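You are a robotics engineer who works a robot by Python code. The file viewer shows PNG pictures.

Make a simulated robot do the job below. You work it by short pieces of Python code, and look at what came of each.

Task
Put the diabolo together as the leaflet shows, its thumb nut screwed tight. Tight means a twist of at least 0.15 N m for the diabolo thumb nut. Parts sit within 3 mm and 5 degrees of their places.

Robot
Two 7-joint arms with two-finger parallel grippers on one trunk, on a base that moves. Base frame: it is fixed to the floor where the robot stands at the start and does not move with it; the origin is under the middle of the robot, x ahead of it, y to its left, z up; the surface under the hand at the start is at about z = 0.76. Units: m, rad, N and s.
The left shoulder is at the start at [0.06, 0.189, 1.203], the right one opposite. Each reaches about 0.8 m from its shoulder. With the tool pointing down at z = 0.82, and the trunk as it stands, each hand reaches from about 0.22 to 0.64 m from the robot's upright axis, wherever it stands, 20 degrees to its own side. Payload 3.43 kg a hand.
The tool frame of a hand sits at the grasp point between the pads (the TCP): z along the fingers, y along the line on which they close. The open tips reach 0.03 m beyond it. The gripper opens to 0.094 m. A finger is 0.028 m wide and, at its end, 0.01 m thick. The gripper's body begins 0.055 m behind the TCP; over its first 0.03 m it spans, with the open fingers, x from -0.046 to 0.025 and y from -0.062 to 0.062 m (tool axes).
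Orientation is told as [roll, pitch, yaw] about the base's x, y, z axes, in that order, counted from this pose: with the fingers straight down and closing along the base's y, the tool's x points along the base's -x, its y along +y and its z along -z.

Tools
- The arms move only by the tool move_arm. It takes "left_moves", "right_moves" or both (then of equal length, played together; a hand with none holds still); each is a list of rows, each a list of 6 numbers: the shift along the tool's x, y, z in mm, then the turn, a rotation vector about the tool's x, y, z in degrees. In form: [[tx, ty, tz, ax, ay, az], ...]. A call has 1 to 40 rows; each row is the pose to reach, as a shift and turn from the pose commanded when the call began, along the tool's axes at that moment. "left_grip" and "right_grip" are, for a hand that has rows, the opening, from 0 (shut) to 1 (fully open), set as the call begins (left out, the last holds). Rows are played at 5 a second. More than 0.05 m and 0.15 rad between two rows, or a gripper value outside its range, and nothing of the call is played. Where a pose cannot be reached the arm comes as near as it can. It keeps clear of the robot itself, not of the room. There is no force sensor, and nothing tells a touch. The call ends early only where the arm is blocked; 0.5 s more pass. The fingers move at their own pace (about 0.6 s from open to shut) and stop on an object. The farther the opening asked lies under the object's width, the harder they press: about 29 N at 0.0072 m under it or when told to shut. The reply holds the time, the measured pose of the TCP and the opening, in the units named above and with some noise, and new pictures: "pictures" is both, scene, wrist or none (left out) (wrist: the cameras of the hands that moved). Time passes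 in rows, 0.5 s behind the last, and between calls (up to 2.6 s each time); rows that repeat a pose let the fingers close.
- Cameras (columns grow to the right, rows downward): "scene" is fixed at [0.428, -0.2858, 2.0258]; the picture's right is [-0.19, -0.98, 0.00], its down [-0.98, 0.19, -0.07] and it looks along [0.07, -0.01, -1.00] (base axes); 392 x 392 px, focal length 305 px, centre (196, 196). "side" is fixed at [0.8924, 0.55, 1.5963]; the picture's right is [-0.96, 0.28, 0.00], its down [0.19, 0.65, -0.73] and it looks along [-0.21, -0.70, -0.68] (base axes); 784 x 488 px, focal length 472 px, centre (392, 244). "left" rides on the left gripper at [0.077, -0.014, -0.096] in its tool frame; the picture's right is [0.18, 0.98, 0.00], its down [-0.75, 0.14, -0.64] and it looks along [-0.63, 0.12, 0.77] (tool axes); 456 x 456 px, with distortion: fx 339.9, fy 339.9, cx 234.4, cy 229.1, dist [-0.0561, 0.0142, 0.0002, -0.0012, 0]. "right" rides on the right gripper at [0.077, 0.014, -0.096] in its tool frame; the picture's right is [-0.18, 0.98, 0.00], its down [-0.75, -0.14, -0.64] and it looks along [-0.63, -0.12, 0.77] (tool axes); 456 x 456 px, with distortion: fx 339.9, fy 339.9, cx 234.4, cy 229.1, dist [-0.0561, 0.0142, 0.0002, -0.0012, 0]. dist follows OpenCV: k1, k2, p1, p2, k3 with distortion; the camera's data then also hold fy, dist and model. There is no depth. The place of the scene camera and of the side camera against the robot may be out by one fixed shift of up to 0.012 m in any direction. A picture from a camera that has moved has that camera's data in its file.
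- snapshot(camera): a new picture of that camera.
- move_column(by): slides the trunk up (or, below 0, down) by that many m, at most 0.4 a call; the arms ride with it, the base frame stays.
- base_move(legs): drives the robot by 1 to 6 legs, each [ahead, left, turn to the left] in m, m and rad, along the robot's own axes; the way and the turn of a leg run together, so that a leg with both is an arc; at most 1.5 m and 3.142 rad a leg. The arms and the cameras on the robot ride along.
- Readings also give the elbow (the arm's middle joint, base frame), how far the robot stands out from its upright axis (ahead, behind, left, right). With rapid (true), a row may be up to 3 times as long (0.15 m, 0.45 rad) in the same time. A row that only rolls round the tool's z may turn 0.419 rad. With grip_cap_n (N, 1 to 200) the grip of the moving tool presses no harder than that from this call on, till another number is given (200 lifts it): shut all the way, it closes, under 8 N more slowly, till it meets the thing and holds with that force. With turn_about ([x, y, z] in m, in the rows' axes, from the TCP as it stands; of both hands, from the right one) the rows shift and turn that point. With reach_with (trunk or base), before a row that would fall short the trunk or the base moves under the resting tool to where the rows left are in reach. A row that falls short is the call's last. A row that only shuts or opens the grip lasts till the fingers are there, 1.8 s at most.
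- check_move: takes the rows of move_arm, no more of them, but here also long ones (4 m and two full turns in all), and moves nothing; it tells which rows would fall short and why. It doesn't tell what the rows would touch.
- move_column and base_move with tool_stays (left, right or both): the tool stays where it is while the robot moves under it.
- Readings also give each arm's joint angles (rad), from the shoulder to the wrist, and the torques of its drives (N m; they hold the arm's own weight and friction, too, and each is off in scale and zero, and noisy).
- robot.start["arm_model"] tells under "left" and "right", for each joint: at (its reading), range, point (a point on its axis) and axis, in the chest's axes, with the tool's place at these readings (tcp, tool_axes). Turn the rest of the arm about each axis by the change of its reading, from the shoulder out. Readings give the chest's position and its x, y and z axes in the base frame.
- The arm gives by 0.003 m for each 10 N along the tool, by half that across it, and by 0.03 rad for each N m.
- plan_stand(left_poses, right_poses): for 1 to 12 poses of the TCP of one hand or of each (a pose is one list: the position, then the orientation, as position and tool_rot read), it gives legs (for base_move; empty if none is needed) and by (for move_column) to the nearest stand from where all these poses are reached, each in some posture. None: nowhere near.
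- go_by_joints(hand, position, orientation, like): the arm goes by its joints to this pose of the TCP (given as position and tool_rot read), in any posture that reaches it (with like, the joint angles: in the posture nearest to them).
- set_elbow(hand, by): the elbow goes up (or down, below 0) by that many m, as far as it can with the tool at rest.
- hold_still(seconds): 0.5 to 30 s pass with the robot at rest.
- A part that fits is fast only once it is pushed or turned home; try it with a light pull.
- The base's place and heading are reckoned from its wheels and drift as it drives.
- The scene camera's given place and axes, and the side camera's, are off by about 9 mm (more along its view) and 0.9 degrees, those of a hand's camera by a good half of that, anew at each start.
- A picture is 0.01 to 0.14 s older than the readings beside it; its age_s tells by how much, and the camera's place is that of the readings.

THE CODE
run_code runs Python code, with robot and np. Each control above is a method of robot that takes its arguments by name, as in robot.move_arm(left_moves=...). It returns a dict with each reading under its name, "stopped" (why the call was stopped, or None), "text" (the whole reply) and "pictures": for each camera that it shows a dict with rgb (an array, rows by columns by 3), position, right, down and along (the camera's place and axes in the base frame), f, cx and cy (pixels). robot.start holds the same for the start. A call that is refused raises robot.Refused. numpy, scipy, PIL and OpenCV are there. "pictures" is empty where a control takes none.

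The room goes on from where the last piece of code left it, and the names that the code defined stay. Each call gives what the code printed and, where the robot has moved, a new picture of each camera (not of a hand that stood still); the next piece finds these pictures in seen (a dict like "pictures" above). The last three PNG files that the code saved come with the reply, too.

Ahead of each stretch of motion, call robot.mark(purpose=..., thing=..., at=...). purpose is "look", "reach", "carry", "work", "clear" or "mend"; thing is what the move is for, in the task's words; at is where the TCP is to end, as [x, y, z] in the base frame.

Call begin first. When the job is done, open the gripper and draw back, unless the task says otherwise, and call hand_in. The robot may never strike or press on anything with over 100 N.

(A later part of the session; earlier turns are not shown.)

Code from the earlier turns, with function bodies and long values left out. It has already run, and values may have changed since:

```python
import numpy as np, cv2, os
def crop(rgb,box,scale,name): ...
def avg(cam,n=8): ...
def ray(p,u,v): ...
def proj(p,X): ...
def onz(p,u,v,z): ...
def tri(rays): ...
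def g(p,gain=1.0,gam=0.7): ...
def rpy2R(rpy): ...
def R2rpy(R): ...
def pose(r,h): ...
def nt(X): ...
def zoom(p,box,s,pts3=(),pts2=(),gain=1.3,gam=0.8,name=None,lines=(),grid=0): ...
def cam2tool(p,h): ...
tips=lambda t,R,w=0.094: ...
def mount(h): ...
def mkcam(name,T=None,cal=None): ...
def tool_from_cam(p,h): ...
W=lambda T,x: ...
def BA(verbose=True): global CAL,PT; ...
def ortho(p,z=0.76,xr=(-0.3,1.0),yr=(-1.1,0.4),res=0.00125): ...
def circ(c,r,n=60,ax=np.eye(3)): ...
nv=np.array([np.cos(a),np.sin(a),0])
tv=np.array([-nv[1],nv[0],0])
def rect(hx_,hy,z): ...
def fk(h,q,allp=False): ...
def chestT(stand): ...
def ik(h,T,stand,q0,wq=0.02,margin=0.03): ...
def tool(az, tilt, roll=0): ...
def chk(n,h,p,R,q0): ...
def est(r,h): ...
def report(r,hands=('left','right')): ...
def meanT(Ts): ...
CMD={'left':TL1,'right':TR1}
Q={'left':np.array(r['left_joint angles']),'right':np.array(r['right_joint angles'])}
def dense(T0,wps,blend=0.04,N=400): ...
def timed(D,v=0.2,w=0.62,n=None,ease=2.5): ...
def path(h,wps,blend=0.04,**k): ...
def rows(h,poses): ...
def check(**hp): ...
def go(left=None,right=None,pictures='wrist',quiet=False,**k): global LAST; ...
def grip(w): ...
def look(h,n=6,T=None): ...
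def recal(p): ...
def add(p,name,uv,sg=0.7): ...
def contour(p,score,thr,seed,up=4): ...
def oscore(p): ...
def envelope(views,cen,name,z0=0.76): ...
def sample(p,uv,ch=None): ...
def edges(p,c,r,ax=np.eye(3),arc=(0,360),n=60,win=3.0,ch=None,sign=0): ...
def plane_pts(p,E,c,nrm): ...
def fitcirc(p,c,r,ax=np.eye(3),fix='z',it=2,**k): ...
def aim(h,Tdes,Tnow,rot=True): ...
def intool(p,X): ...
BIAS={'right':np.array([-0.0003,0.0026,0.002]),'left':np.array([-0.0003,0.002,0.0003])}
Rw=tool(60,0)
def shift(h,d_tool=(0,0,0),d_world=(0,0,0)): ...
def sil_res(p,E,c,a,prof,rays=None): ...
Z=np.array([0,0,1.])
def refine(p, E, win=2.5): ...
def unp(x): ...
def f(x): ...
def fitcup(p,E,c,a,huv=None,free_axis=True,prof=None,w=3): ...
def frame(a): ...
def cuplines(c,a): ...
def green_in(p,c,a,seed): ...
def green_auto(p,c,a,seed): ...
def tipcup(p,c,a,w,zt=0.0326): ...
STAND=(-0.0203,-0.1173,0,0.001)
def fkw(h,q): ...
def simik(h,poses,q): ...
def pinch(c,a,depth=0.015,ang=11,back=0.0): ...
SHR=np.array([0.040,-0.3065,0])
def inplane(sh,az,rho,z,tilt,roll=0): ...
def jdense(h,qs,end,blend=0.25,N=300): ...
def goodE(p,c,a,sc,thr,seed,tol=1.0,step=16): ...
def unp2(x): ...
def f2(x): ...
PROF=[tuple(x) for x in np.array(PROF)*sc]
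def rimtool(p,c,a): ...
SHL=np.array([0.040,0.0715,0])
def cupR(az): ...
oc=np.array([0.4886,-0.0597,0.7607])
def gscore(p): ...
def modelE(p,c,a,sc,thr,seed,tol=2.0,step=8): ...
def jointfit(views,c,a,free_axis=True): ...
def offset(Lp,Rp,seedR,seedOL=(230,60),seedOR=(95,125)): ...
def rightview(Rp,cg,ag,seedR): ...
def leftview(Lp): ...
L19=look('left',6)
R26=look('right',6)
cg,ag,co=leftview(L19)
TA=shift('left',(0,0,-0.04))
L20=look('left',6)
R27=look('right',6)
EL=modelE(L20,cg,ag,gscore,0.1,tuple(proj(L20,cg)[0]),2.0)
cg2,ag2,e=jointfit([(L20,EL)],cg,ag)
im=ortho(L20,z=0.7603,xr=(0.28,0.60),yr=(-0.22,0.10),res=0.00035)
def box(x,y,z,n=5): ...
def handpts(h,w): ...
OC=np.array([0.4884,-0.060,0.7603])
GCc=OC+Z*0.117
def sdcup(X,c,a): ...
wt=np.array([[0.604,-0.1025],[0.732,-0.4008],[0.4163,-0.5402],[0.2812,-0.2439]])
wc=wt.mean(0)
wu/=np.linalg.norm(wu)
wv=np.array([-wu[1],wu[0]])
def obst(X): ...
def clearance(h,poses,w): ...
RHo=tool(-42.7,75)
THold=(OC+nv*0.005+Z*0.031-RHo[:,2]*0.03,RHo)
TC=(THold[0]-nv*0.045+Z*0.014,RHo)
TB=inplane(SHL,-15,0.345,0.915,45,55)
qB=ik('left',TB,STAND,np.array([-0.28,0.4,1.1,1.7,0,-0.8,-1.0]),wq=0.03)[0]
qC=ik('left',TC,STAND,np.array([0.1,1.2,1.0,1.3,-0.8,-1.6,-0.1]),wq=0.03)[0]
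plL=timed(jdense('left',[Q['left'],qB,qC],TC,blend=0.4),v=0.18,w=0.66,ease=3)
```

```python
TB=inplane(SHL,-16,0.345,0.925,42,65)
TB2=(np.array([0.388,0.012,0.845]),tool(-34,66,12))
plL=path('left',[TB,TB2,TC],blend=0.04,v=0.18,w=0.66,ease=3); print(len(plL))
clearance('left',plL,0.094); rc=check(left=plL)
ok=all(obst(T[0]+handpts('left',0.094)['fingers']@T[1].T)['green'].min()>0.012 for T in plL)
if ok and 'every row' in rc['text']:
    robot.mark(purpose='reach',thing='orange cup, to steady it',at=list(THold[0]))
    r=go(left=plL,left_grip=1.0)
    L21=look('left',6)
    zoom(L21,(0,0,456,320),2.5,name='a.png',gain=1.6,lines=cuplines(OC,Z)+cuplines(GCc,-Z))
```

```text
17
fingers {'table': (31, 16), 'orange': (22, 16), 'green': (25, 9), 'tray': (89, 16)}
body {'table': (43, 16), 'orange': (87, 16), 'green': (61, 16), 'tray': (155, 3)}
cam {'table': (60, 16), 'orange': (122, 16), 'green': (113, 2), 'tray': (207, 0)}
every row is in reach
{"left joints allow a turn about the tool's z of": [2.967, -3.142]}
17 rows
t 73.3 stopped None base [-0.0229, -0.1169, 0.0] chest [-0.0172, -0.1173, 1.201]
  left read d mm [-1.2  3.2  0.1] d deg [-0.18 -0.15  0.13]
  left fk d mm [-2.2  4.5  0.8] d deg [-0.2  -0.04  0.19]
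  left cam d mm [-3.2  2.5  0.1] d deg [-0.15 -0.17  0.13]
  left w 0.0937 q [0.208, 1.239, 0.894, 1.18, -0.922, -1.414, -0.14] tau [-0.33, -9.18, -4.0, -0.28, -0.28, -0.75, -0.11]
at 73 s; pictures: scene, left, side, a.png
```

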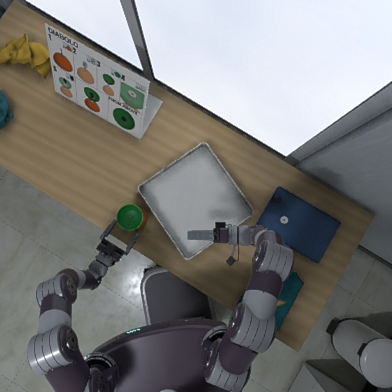

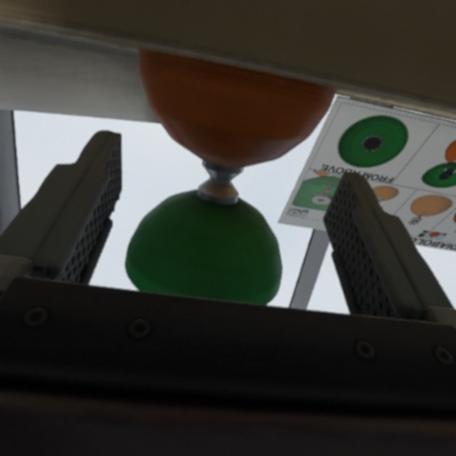

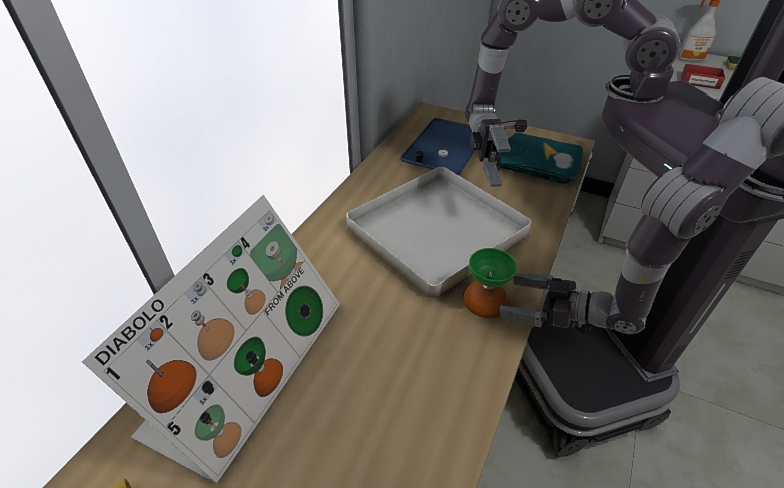

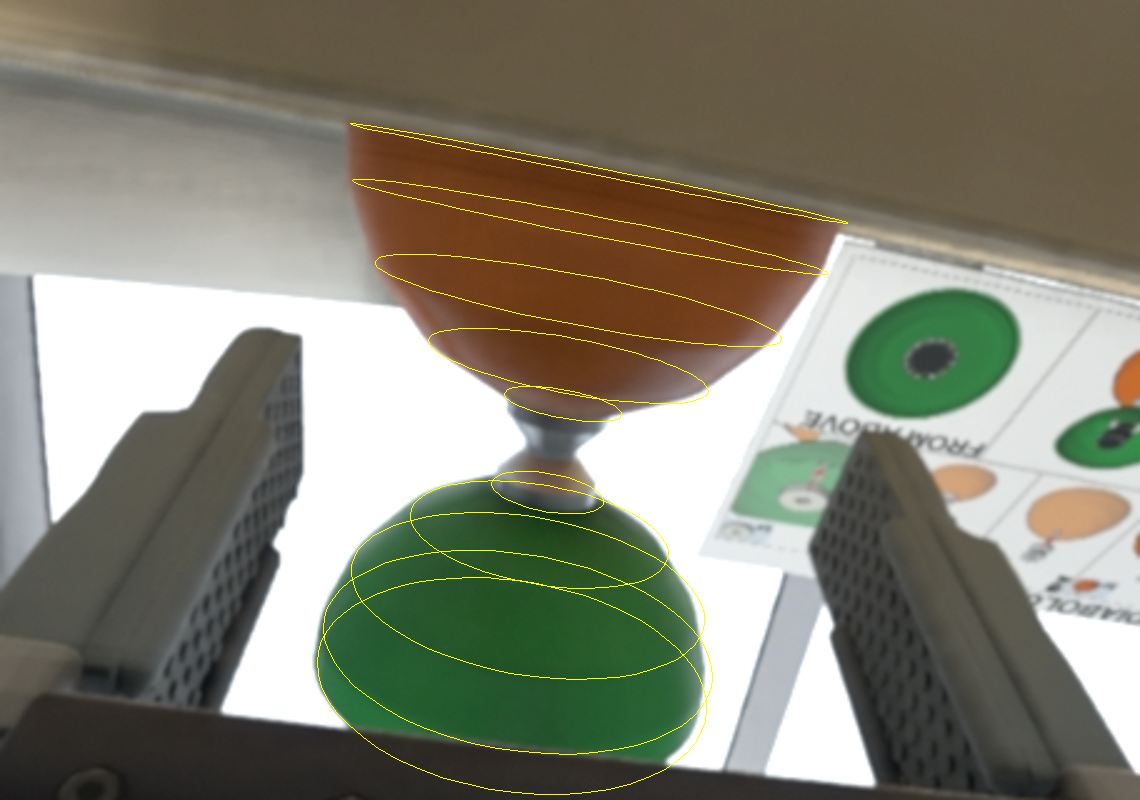

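```python
OL=modelE(L21,OC,Z,oscore,0.15,(235,110),2.5,6); OL=OL[np.array([onz(L21,u,v,0.7603)@nv for u,v in OL])*0+OL[:,1]>proj(L21,OC)[0,1]+(OL[:,0]-proj(L21,OC)[0,0])*0.2+6]
co,_,e=jointfit([(L21,OL)],OC,Z,False); print(co,e,len(OL),(co-OC)@tv)
OCl=OC+tv*((co-OC)@tv)
Tdes=(OCl+nv*0.005+Z*0.0295-RHo[:,2]*0.03,RHo)
Tg=aim('left',Tdes,L21['T'])
robot.mark(purpose='reach',thing='orange cup, to steady it',at=list(Tg[0]))
r=go(left=path('left',[(Tg[0]+Z*0.012,Tg[1]),Tg],v=0.06,blend=0.008))
L22=look('left',6); R28=look('right',4)
OL=modelE(L22,OC,Z,oscore,0.15,(235,150),2.5,6); co,_,e=jointfit([(L22,OL)],OC,Z,False); print(co,e,len(OL),intool(L22,co))
zoom(L22,(0,0,456,320),2.5,name='a.png',gain=2.2,lines=cuplines(co,Z),pts2=list(OL))
zoom(R28,(40,20,250,200),5,name='b.png',gain=1.5,lines=cuplines(OC,Z)[:2])
```

```text
[ 0.5069 -0.0857  0.7624] 0.16704563683458007 41 -0.0062849946463625645
{"left joints allow a turn about the tool's z of": [3.142, -3.142]}
8 rows
t 75.4 stopped None base [-0.0229, -0.1169, 0.0] chest [-0.0171, -0.1175, 1.201]
  left read d mm [ 0.5  3.8 -1.4] d deg [0.12 0.07 0.38]
  left fk d mm [-0.7  5.1  0.5] d deg [0.01 0.07 0.34]
  left cam d mm [-1.8  2.3 -0.2] d deg [0.13 0.02 0.27]
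  left w 0.0937 q [0.051, 1.326, 0.82, 1.075, -0.78, -1.361, -0.059] tau [-0.07, -9.32, -3.92, -0.87, -0.23, -0.73, 0.01]
Traceback (most recent call last):
  File "code62", line 10, in <module>
    OL=modelE(L22,OC,Z,oscore,0.15,(235,150),2.5,6); co,_,e=jointfit([(L22,OL)],OC,Z,False); print(co,e,len(OL),intool(L22,co))
                                                            ~~~~~~~~^^^^^^^^^^^^^^^^^^^^^^^
  File "code54", line 10, in jointfit
    s=least_squares(f,np.zeros(5),loss='cauchy',f_scale=0.25); return (*un(s.x),np.median(abs(s.fun)))
  File "code54", line 9, in f
    cc,aa=un(x); return np.concatenate([sil_res(p,E,cc,aa,PROF,r_) for (p,E),r_ in zip(views,rs)]+[x[3:]*(0.3 if free_axis else 100)])
                                        ~~~~~~~^^^^^^^^^^^^^^^^^^^
  File "code36", line 4, in sil_res
    rs=rays or [ray(p,u,v) for u,v in E]; o=rs[0][0]; D=np.array([d for _,d in rs])
                                            ~~^^^
IndexError: list index out of range
at 75 s; pictures: scene, left, side
```

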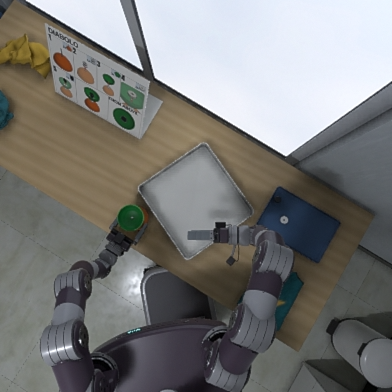

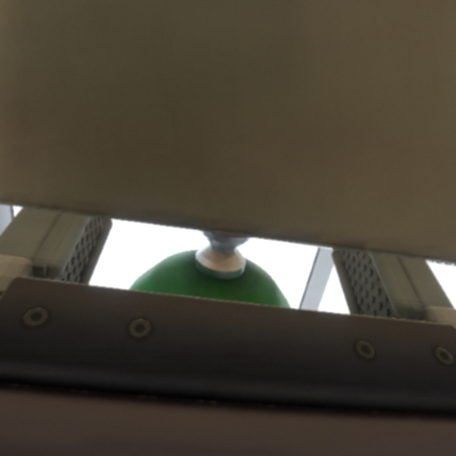

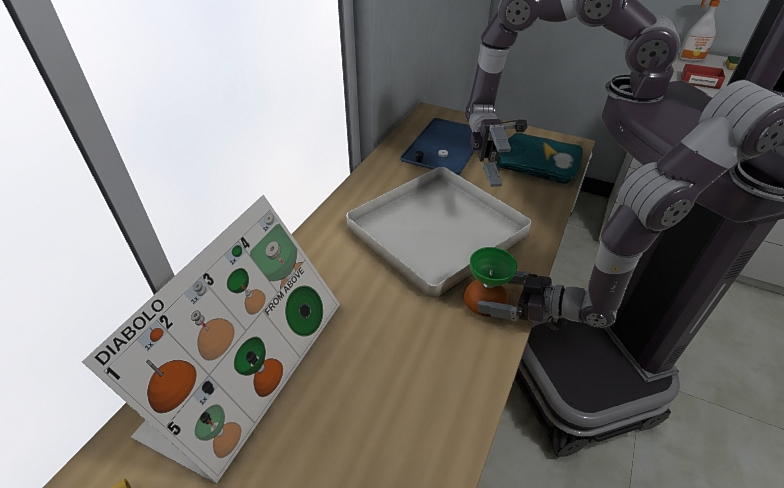

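```python
R28=look('right',6); S28=look('side',4)
zoom(R28,(40,20,250,200),5,name='b.png',gain=1.5,lines=cuplines(oc,Z)[:3]+cuplines(GCc,-Z)[:1])
zoom(S28,(450,230,570,335),9,name='c.png',gain=1.5)
zoom(L22,(170,215,290,305),9,name='a.png',gain=1.3,lines=[circ(OC+Z*z,0.012) for z in(0.066,0.069)]+[circ(OC+Z*0.0585,0.006)])
print(intool(L22,OC+Z*0.06))
```

```text
[-0.0287  0.0049  0.0161]
at 75 s; pictures: b.png, c.png, a.png
```

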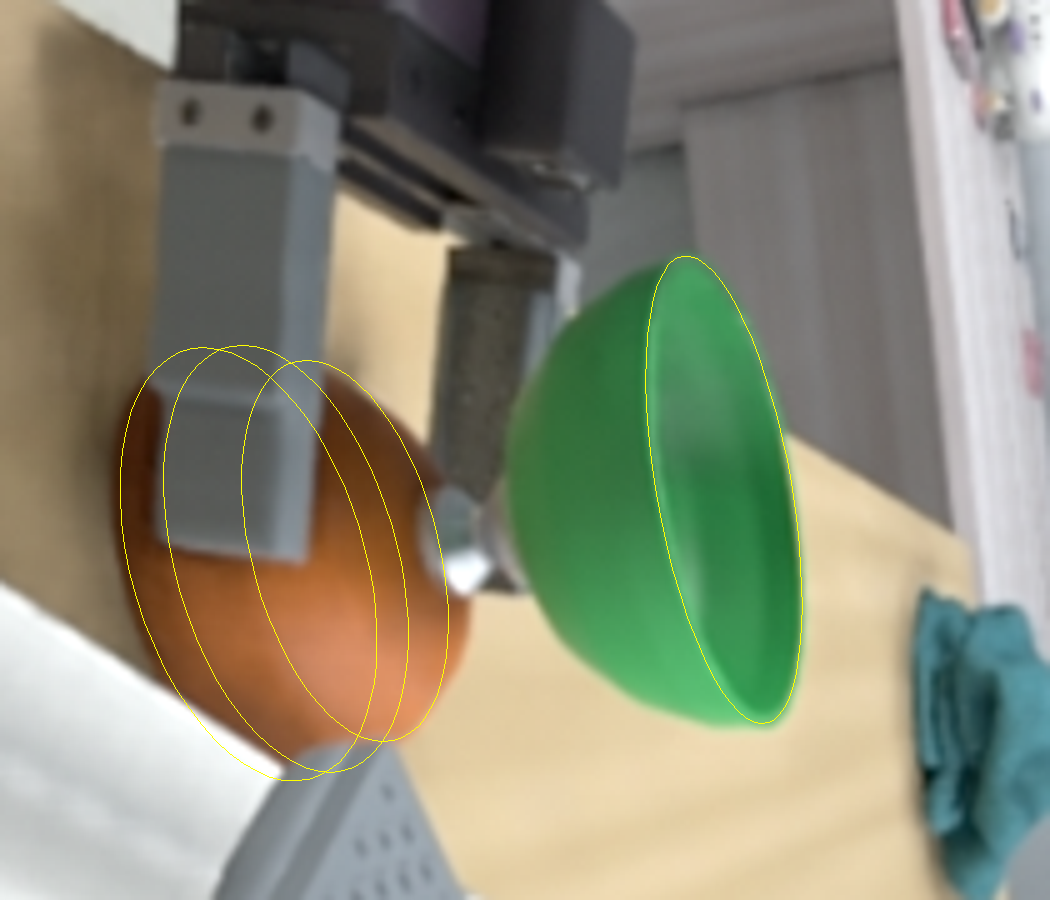

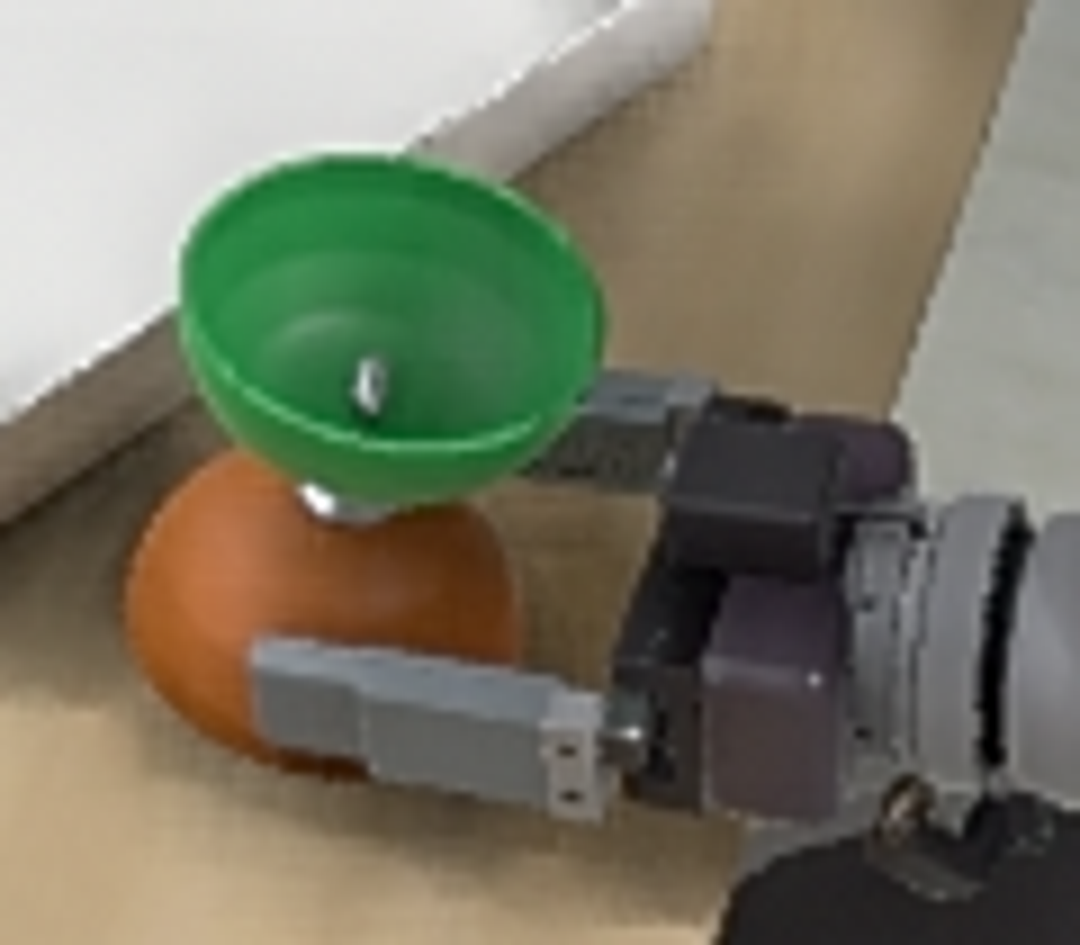

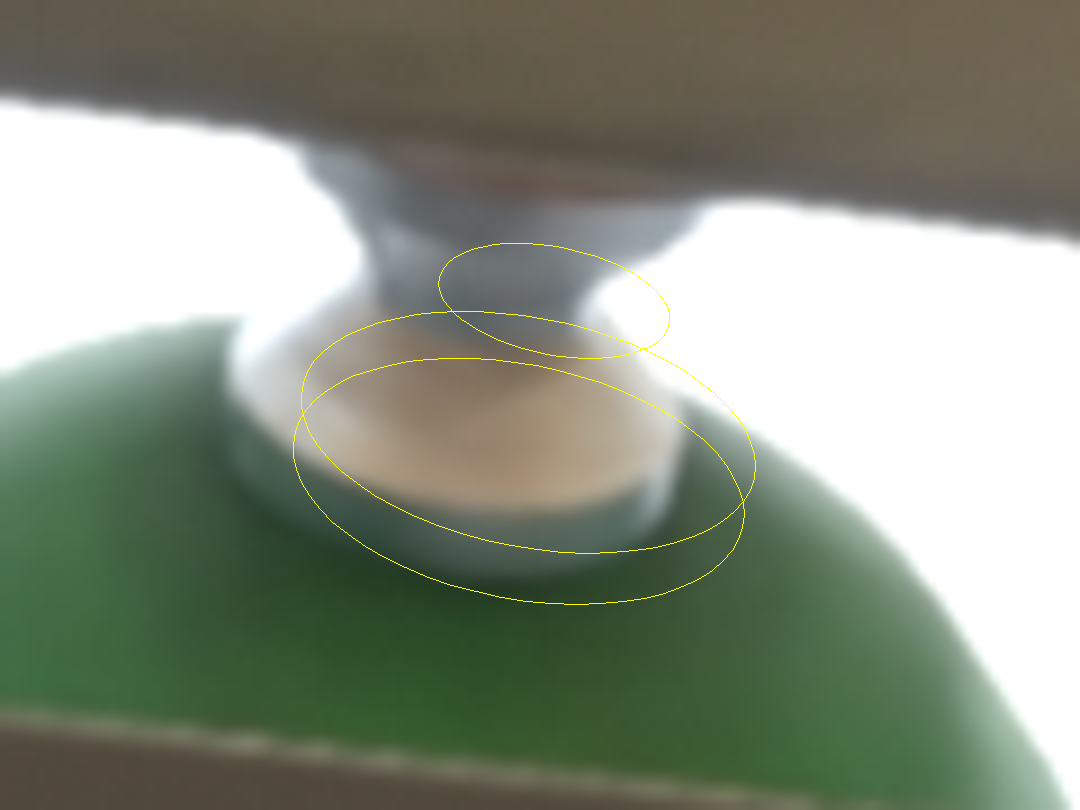

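```python
OC=OC-tv*0.0045; GCc=OC+Z*0.117; oc=oc-tv*0.0045
robot.mark(purpose='work',thing='orange cup, to steady it',at=list(CMD['left'][0]-Z*0.002))
r=go(left=[CMD['left'],shift('left',d_world=(0,0,-0.0025))],left_grip=grip(0.0865))
L23=look('left',4); R29=look('right',6)
zoom(R29,(40,20,250,200),4.5,name='b.png',gain=1.5,lines=cuplines(oc,Z)[:3]+cuplines(GCc,-Z)[:1])
zoom(L23,(170,215,290,305),7,name='a.png',gain=1.3,lines=[circ(OC+Z*z,0.012) for z in(0.066,0.069)]+[circ(OC+Z*0.0585,0.006)])
```

```text
{"left joints allow a turn about the tool's z of": [3.142, -3.142]}
2 rows
t 76.2 stopped None base [-0.0229, -0.1169, 0.0] chest [-0.0189, -0.1184, 1.2022]
  left read d mm [0.3 3.8 1.3] d deg [-0.08 -0.21  0.44]
  left fk d mm [-1.1  4.4  4.4] d deg [-0.13 -0.27  0.47]
  left cam d mm [-1.2  2.2  1. ] d deg [ 0.02 -0.11  0.37]
  left w 0.0913 q [0.051, 1.332, 0.817, 1.07, -0.778, -1.365, -0.059] tau [-0.11, -6.89, -2.98, -0.35, -0.34, 0.58, -0.06]
at 76 s; pictures: scene, side, b.png, a.png
```

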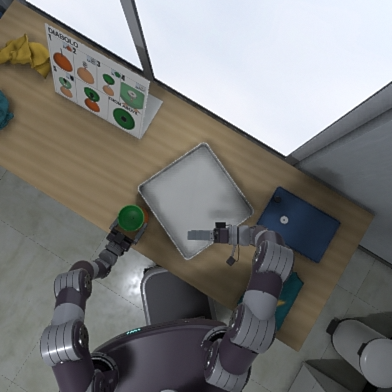

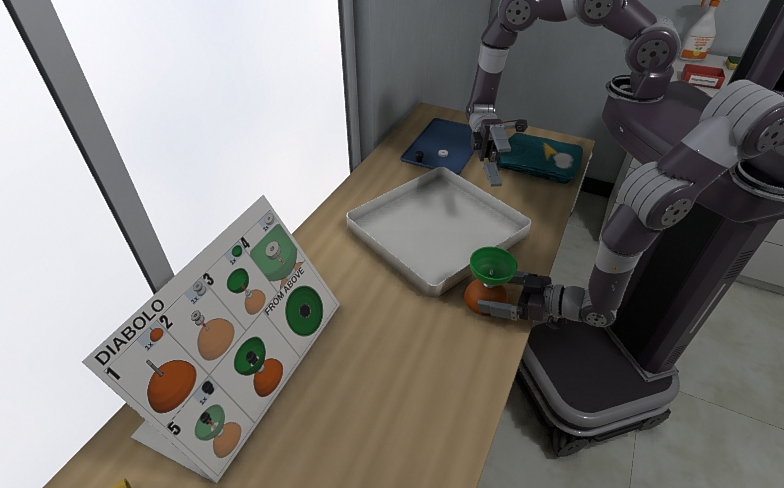

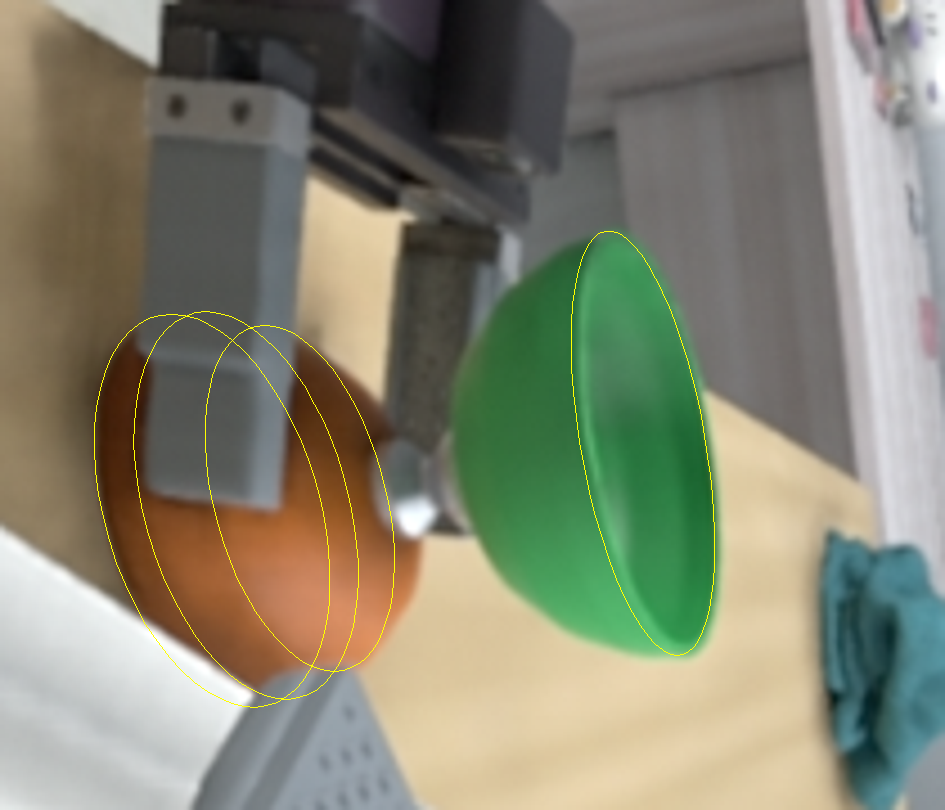

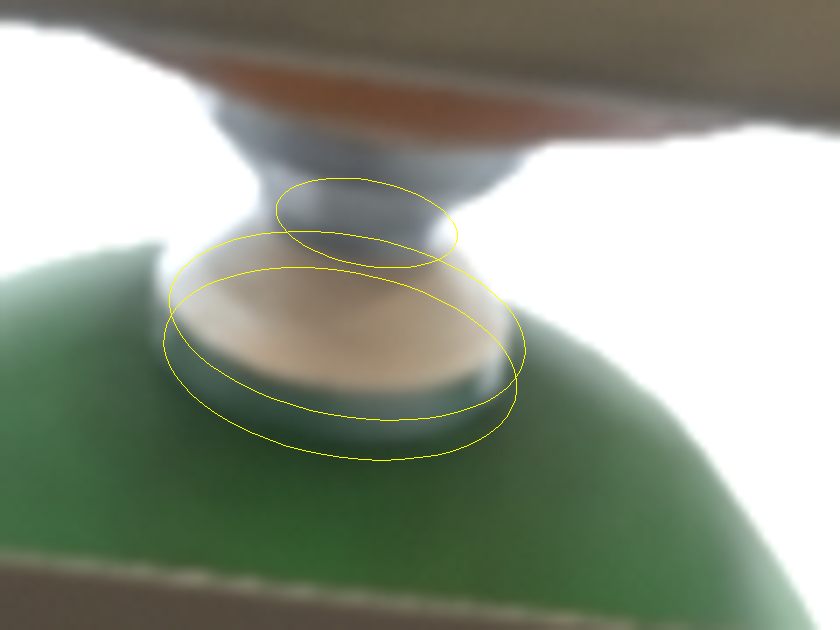

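```python
WS=np.array([0.3608,-0.6625,0.772])
azw=np.degrees(np.arctan2(*(WS-SHR)[1::-1])); print(azw)
Rwz=tool(azw,0)
BIAS['right']=np.array([-0.0008,0.0,-0.0015])
Th=(np.array([WS[0],WS[1],0.85])-BIAS['right'],Rwz)
w2=inplane(SHR,-44,0.47,0.93,42)
q2=ik('right',w2,STAND,np.array([0.75,0.7,0.65,1.6,0,-0.6,0]))[0]; q3=ik('right',Th,STAND,np.array([0.84,1.05,0.35,1.2,0,0.55,0]))[0]; q2[4]=q3[4]=0; print(q2,q3)
plR=timed(jdense('right',[Q['right'],q2,q3],Th),v=0.22,w=0.66,ease=3); print(len(plR))
clearance('right',plR,0.094); rc=check(right=plR)
if 'every row' in rc['text']:
    robot.mark(purpose='reach',thing='washer',at=[WS[0],WS[1],0.797])
    r=go(right=plR,right_grip=grip(0.042))
    R30=look('right',6)
    cw,rw,e,E=fitcirc(R30,WS,0.0155,win=5,it=3); print(cw,rw,e,intool(R30,cw))
    zoom(R30,(175,75,295,195),8,name='a.png',gain=1.1,pts2=list(E),lines=[circ(cw-Z*h_,rw) for h_ in(0.006,0.008)])
```

```text
-47.977239810820926
[ 0.7683  0.6241  0.6642  1.6918  0.     -0.5703 -0.0001] [0.8364 1.0999 0.3247 1.1435 0.     0.5747 0.0013]
25
fingers {'table': (60, 24), 'orange': (225, 0), 'green': (154, 0), 'tray': (50, 24)}
body {'table': (146, 24), 'orange': (305, 0), 'green': (238, 0), 'tray': (103, 24)}
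cam {'table': (162, 13), 'orange': (343, 5), 'green': (277, 5), 'tray': (119, 13)}
every row is in reach
{"right joints allow a turn about the tool's z of": [2.967, -2.967]}
25 rows
t 81.7 stopped None base [-0.0229, -0.1169, 0.0] chest [-0.0188, -0.1177, 1.2011]
  right read d mm [-0.4  1.3 -2. ] d deg [-0.04 -0.04 -0.09]
  right fk d mm [-1.8  1.7  0.4] d deg [-0.14 -0.22 -0.18]
  right cam d mm [ 0.9  0.9 -0.6] d deg [-0.05 -0.08 -0.06]
  right w 0.0422 q [0.84, 1.065, 0.374, 1.127, 0.002, 0.571, 0.0] tau [0.22, -16.05, -8.39, -4.06, -0.23, 0.22, 0.02]
[ 0.3611 -0.6623  0.772 ] 0.015132394289379464 0.04726139945072927 [-0.0006 -0.0008  0.0788]
at 82 s; pictures: scene, right, side, a.png
```

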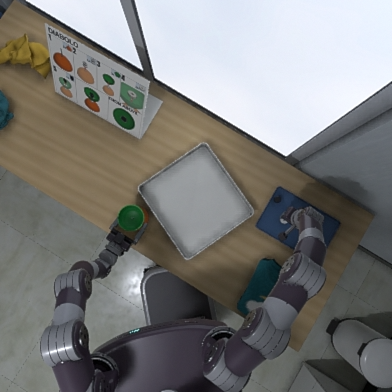

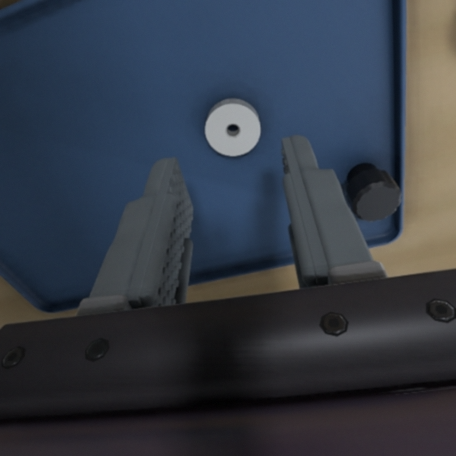

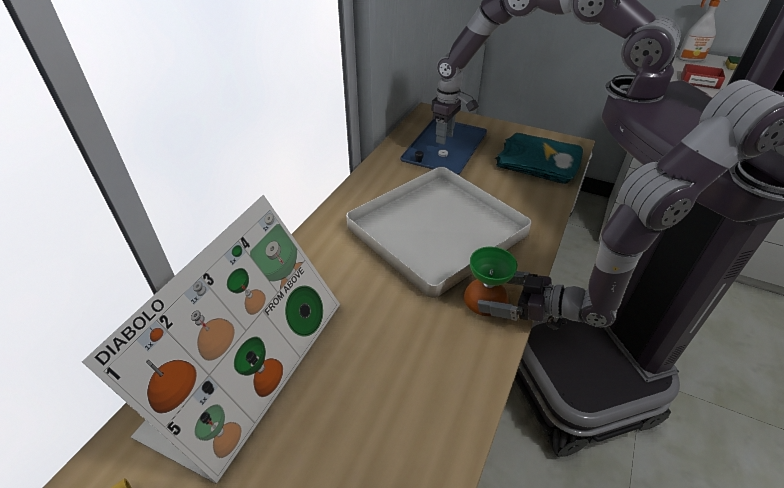

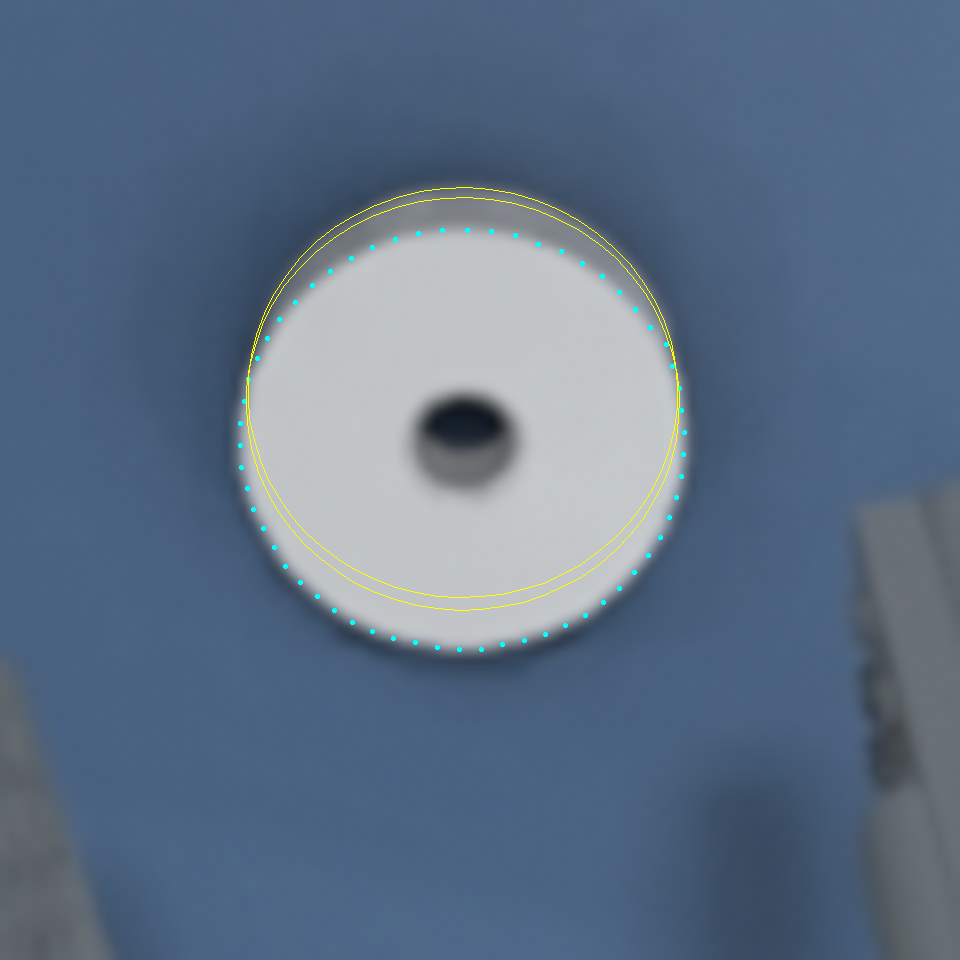

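```python
cw,rw,e,E=fitcirc(R30,np.array([0.3608,-0.662,0.773]),0.0151); print(cw,rw)
zoom(R30,(330,145,420,235),9,name='b.png',gain=2.5)
Tg=aim('right',(np.array([cw[0],cw[1],0.7972]),Rwz),R30['T'])
robot.mark(purpose='reach',thing='washer',at=list(Tg[0]))
r=go(right=path('right',[(Tg[0]+[0,0,0.03],Tg[1]),Tg],v=0.08,blend=0.01))
R31=look('right',4)
c_,rr,e,E=fitcirc(R31,cw,rw,fix='r',win=4,it=3); print(c_,e,intool(R31,c_))
zoom(R31,(150,100,330,260),5.5,name='a.png',gain=1.3,pts2=list(E))
```

```text
[ 0.3609 -0.6619  0.773 ] 0.015045763109959887
{"right joints allow a turn about the tool's z of": [2.967, -2.967]}
6 rows
t 83.1 stopped None base [-0.0229, -0.1169, 0.0] chest [-0.0187, -0.1178, 1.2011]
  right read d mm [-2.1 -0.4 -2.1] d deg [-0.04 -0.08 -0.21]
  right fk d mm [-3.2  0.6  0.1] d deg [-0.05 -0.18 -0.19]
  right cam d mm [-0.1 -1.6  0.4] d deg [-0.07 -0.13 -0.07]
  right w 0.0422 q [0.845, 1.234, 0.356, 1.005, 0.002, 0.546, -0.007] tau [0.33, -16.73, -7.73, -3.56, -0.18, 0.07, -0.01]
[ 0.3606 -0.6624  0.7716] 0.035953496131361715 [0.0003 0.0016 0.0257]
at 83 s; pictures: scene, right, side, b.png, a.png
```

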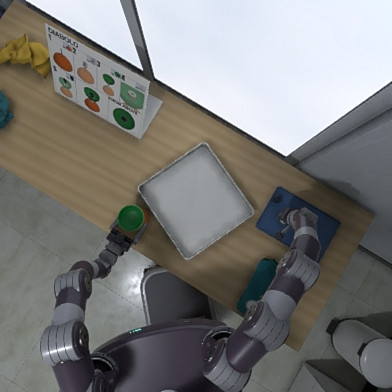

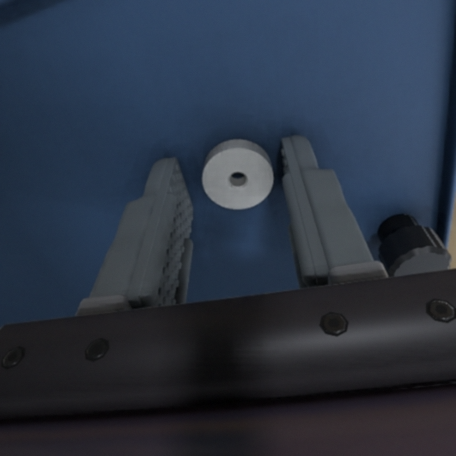

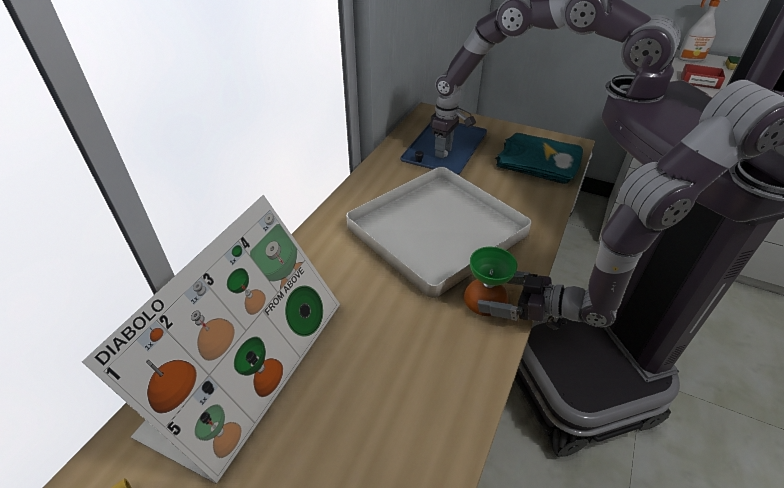

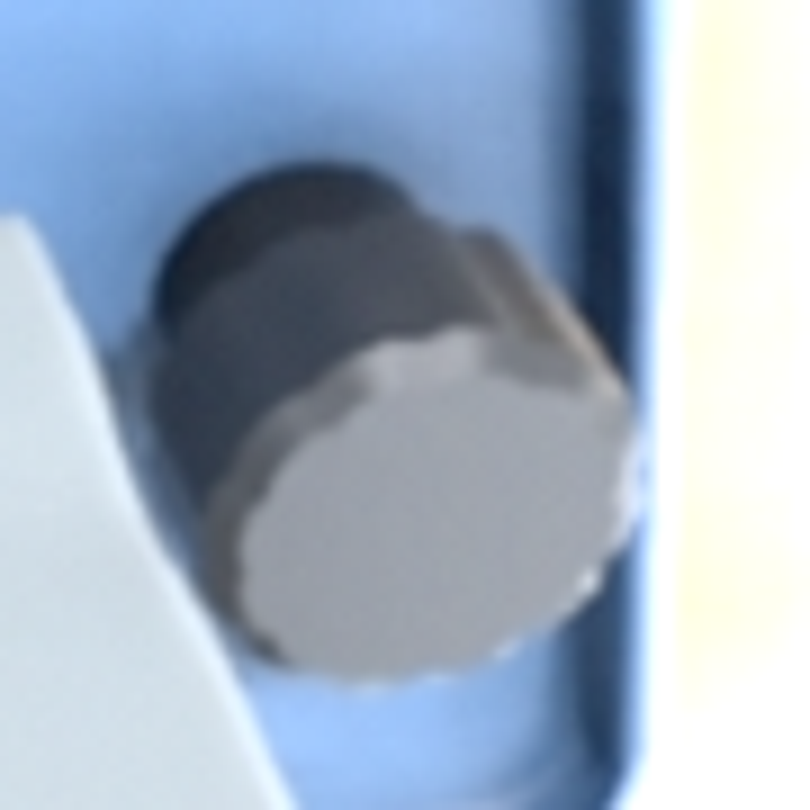

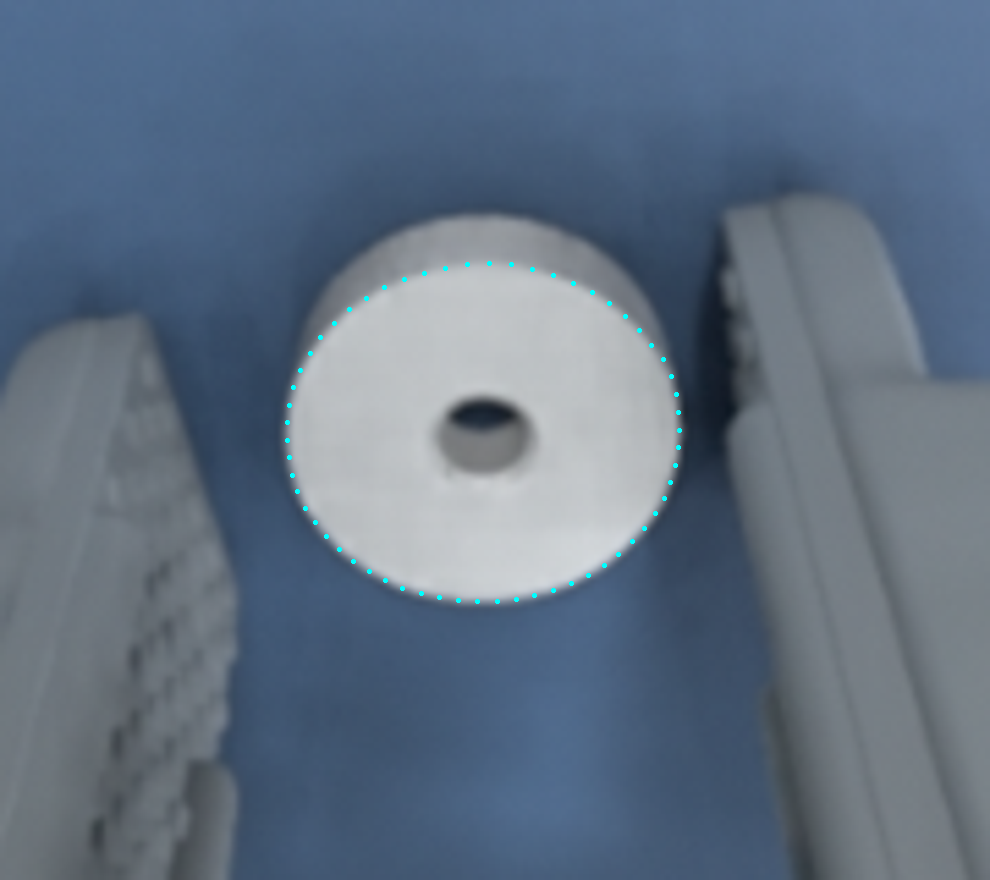

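```python
r=go(right=[CMD['right']],right_grip=grip(0.022))
R32=look('right',4)
c_,rr,e,E=fitcirc(R32,c_,rw,ax=R32['T'][1],fix='r',win=4,it=3); wL=intool(R32,c_); print(c_,e,wL)
if 0.026<r['right_gripper_width']<0.031:
    AXT=OC+Z*0.0953
    t0,R0_=CMD['right']
    Th=(np.array([AXT[0],AXT[1],0.926])-np.array([-0.0005,0.0005,-0.001]),Rw)
    pl=path('right',[(t0+[0,0,0.10],R0_),(np.array([0.47,-0.36,0.95]),tool(10,0)),(Th[0]+[0,-0.02,0.018],Rw),Th],blend=0.07,v=0.22,ease=3)
    clearance('right',pl,0.03); rc=check(right=pl)
    robot.mark(purpose='carry',thing='washer',at=[AXT[0],AXT[1],0.878])
    r=go(right=pl)
    R33=look('right',8)
    zoom(R33,(110,0,360,250),4.2,name='a.png',gain=1.4,pts3=[AXT],lines=cuplines(GCc,-Z)[:1])
```

```text
{"right joints allow a turn about the tool's z of": [2.967, -2.967]}
1 rows
t 83.7 stopped None base [-0.0229, -0.1169, 0.0] chest [-0.0187, -0.1178, 1.201]
  right read d mm [-2.4 -0.2 -2. ] d deg [ 0.   -0.12 -0.21]
  right fk d mm [-3.8  1.2 -0.3] d deg [ 0.03 -0.1  -0.19]
  right cam d mm [-0.4 -1.4  0.4] d deg [-0.03 -0.12 -0.07]
  right w 0.0286 q [0.845, 1.234, 0.356, 1.007, 0.002, 0.546, -0.007] tau [0.11, -16.07, -8.05, -3.4, -0.21, 0.19, 0.01]
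[ 0.3591 -0.6631  0.7723] 0.060426118914430095 [0.0002 0.0001 0.025 ]
fingers {'table': (14, 0), 'orange': (88, 20), 'green': (19, 20), 'tray': (63, 3)}
body {'table': (99, 0), 'orange': (174, 20), 'green': (105, 20), 'tray': (57, 0)}
cam {'table': (129, 0), 'orange': (214, 20), 'green': (134, 20), 'tray': (93, 0)}
every row is in reach
{"right joints allow a turn about the tool's z of": [3.491, -2.443]}
21 rows
t 88.8 stopped None base [-0.0229, -0.1169, 0.0] chest [-0.0173, -0.1162, 1.2013]
  right read d mm [-0.3 -0.9 -3.8] d deg [-0.02  0.08  0.05]
  right fk d mm [-0.4  0.7 -2.8] d deg [-0.03  0.08  0.03]
  right cam d mm [ 1.2 -1.4 -3. ] d deg [ 0.06  0.1  -0.03]
  right w 0.0286 q [-0.496, 0.977, 0.311, 1.093, 0.002, 0.761, -0.552] tau [0.25, -16.14, -8.92, -4.48, -0.18, 0.09, -0.01]
at 89 s; pictures: scene, right, side, a.png
```

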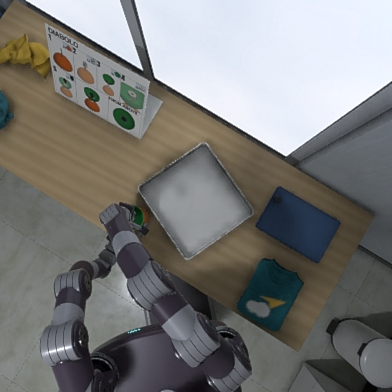

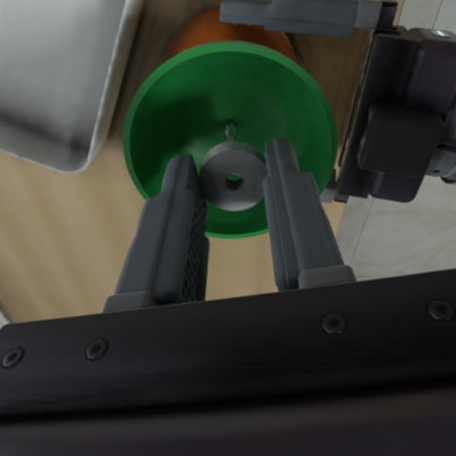

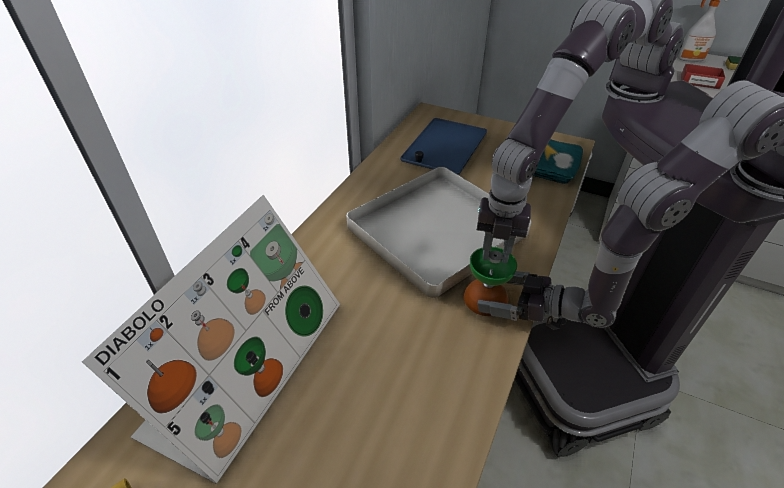

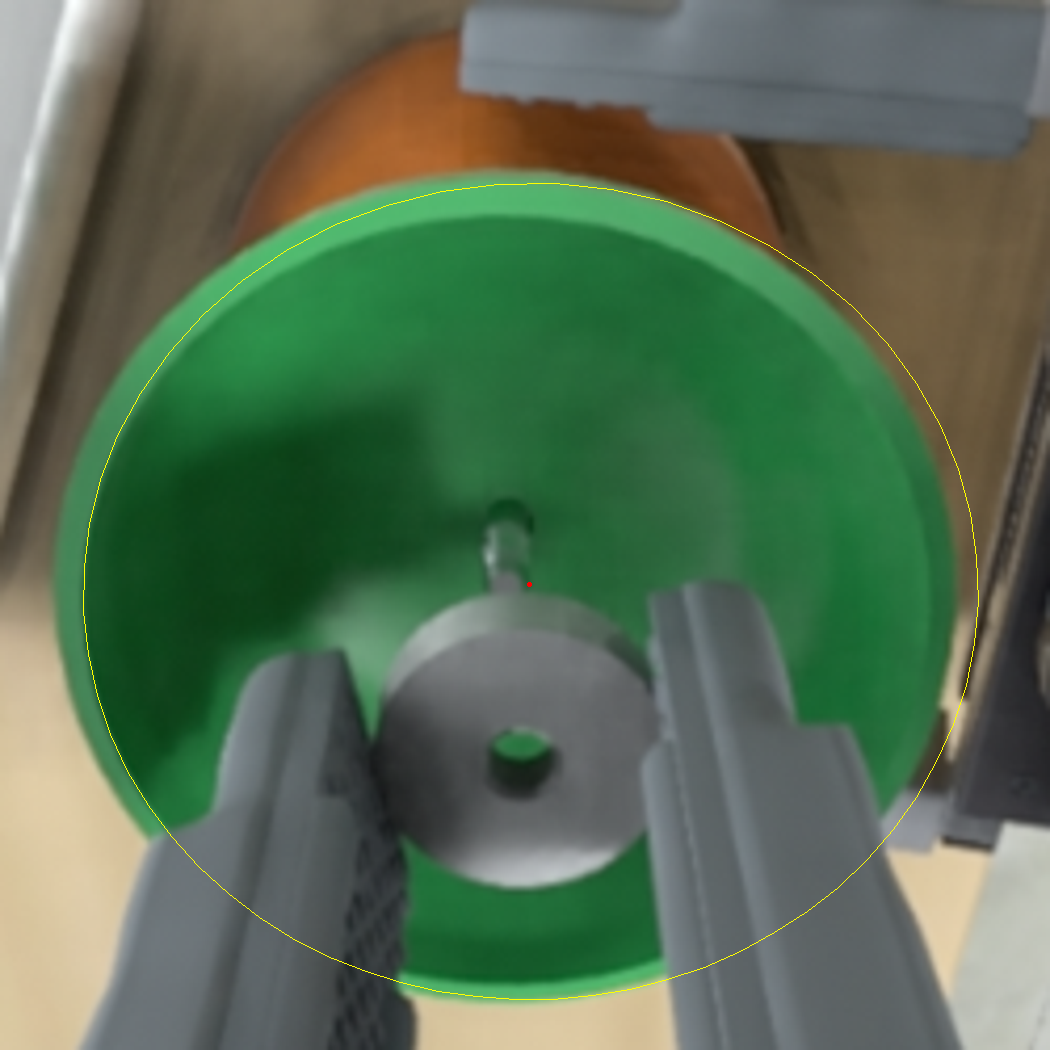

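```python
def greentop(p,c0,tolr=(5,1.5,0.6)):
    c,a=c0.copy(),-Z.copy()
    for tol in tolr:
        E=modelE(p,c,a,gscore,0.1,tuple(proj(p,c+p['T'][1][:,0]*0.03)[0]),tol,8); c,a,e=jointfit([(p,E)],c,a,free_axis=(tol<1))
    return c,a,e,E
cg,ag,e,E=greentop(R33,GCc-R33['T'][1][:,1]*0.002); print('green',cg,ag,e,len(E))
hf=cg+ag*0.040; print('floor hole (model) in tool',intool(R33,hf),'tip (model)',intool(R33,cg+ag*0.0216))
hc,rr,e,Eh=fitcirc(R33,hf,0.0035,arc=(160,320),win=3,it=3); print('hole seen',intool(R33,hc),rr)
c_,rr,e,Ew=fitcirc(R33,W(R33['T'],wL),rw,ax=R33['T'][1],fix='both',win=2,arc=(130,230)); print('washer',intool(R33,c_))
c2_,rr,e,Ew2=fitcirc(R33,W(R33['T'],wL),rw,ax=R33['T'][1],fix='both',win=2,arc=(-55,55)); print('washer near',intool(R33,c2_))
print('tool tilt',R33['T'][1][:,2])
zoom(R33,(195,105,275,225),9,name='a.png',gain=2,pts3=[hf,cg+ag*0.0216],pts2=list(Eh)+list(Ew)+list(Ew2),lines=[circ(cg+ag*0.0216,0.003),circ(hf,0.003)])
```

```text
green [ 0.487  -0.0656  0.8788] [ 0.0015 -0.0012 -1.    ] 0.045455744767341516 202
floor hole (model) in tool [ 0.0005 -0.0017  0.085 ] tip (model) [ 0.0005 -0.0016  0.0666]
hole seen [ 0.0012 -0.0015  0.085 ] 0.0029734874376679955
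washer [ 0.0002 -0.      0.025 ]
washer near [0.0001 0.0001 0.025 ]
tool tilt [-0.0015  0.0001 -1.    ]
at 89 s; pictures: a.png
```

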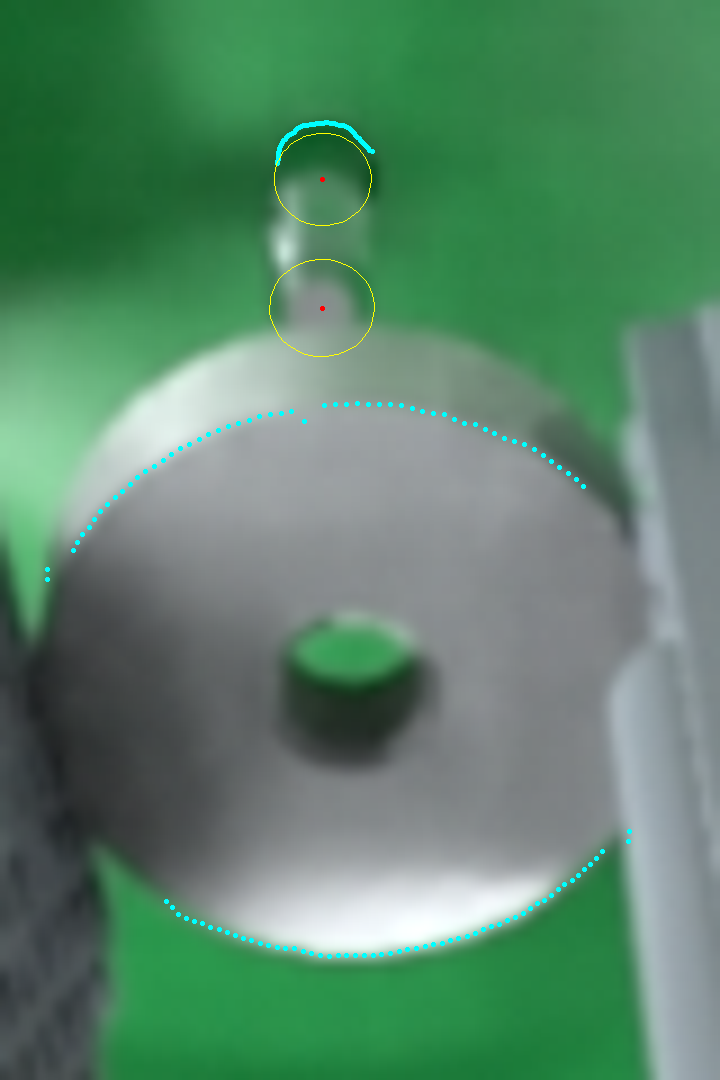

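```python
r=go(right=path('right',[shift('right',(0.0001,-0.0017,0),(0,0,-0.029))],v=0.06))
R34=look('right',6)
cg,ag,e,E=greentop(R34,cg,(2.5,0.6)); print('green',cg,ag,e,len(E),'tip in tool',intool(R34,cg+ag*0.0216))
zoom(R34,(90,20,380,300),3.5,name='a.png',gain=1.6,pts3=[cg+ag*0.0216],pts2=list(E))
```

```text
{"right joints allow a turn about the tool's z of": [3.491, -2.443]}
5 rows
t 90.1 stopped None base [-0.0229, -0.1169, 0.0] chest [-0.0173, -0.1162, 1.2013]
  right read d mm [-0.8 -0.3 -4.1] d deg [-0.02  0.08  0.05]
  right fk d mm [-0.5  1.2 -2.1] d deg [-0.03  0.08 -0.09]
  right cam d mm [ 1.3  0.2 -2.8] d deg [ 0.    0.18 -0.  ]
  right w 0.0286 q [-0.494, 1.049, 0.314, 1.049, 0.002, 0.73, -0.552] tau [0.18, -17.0, -8.86, -4.07, -0.17, 0.11, -0.02]
green [ 0.4869 -0.065   0.8775] [-0.0009  0.0003 -1.    ] 0.03683905420439933 202 tip in tool [ 0.0007 -0.0001  0.0391]
at 90 s; pictures: scene, right, side, a.png
```

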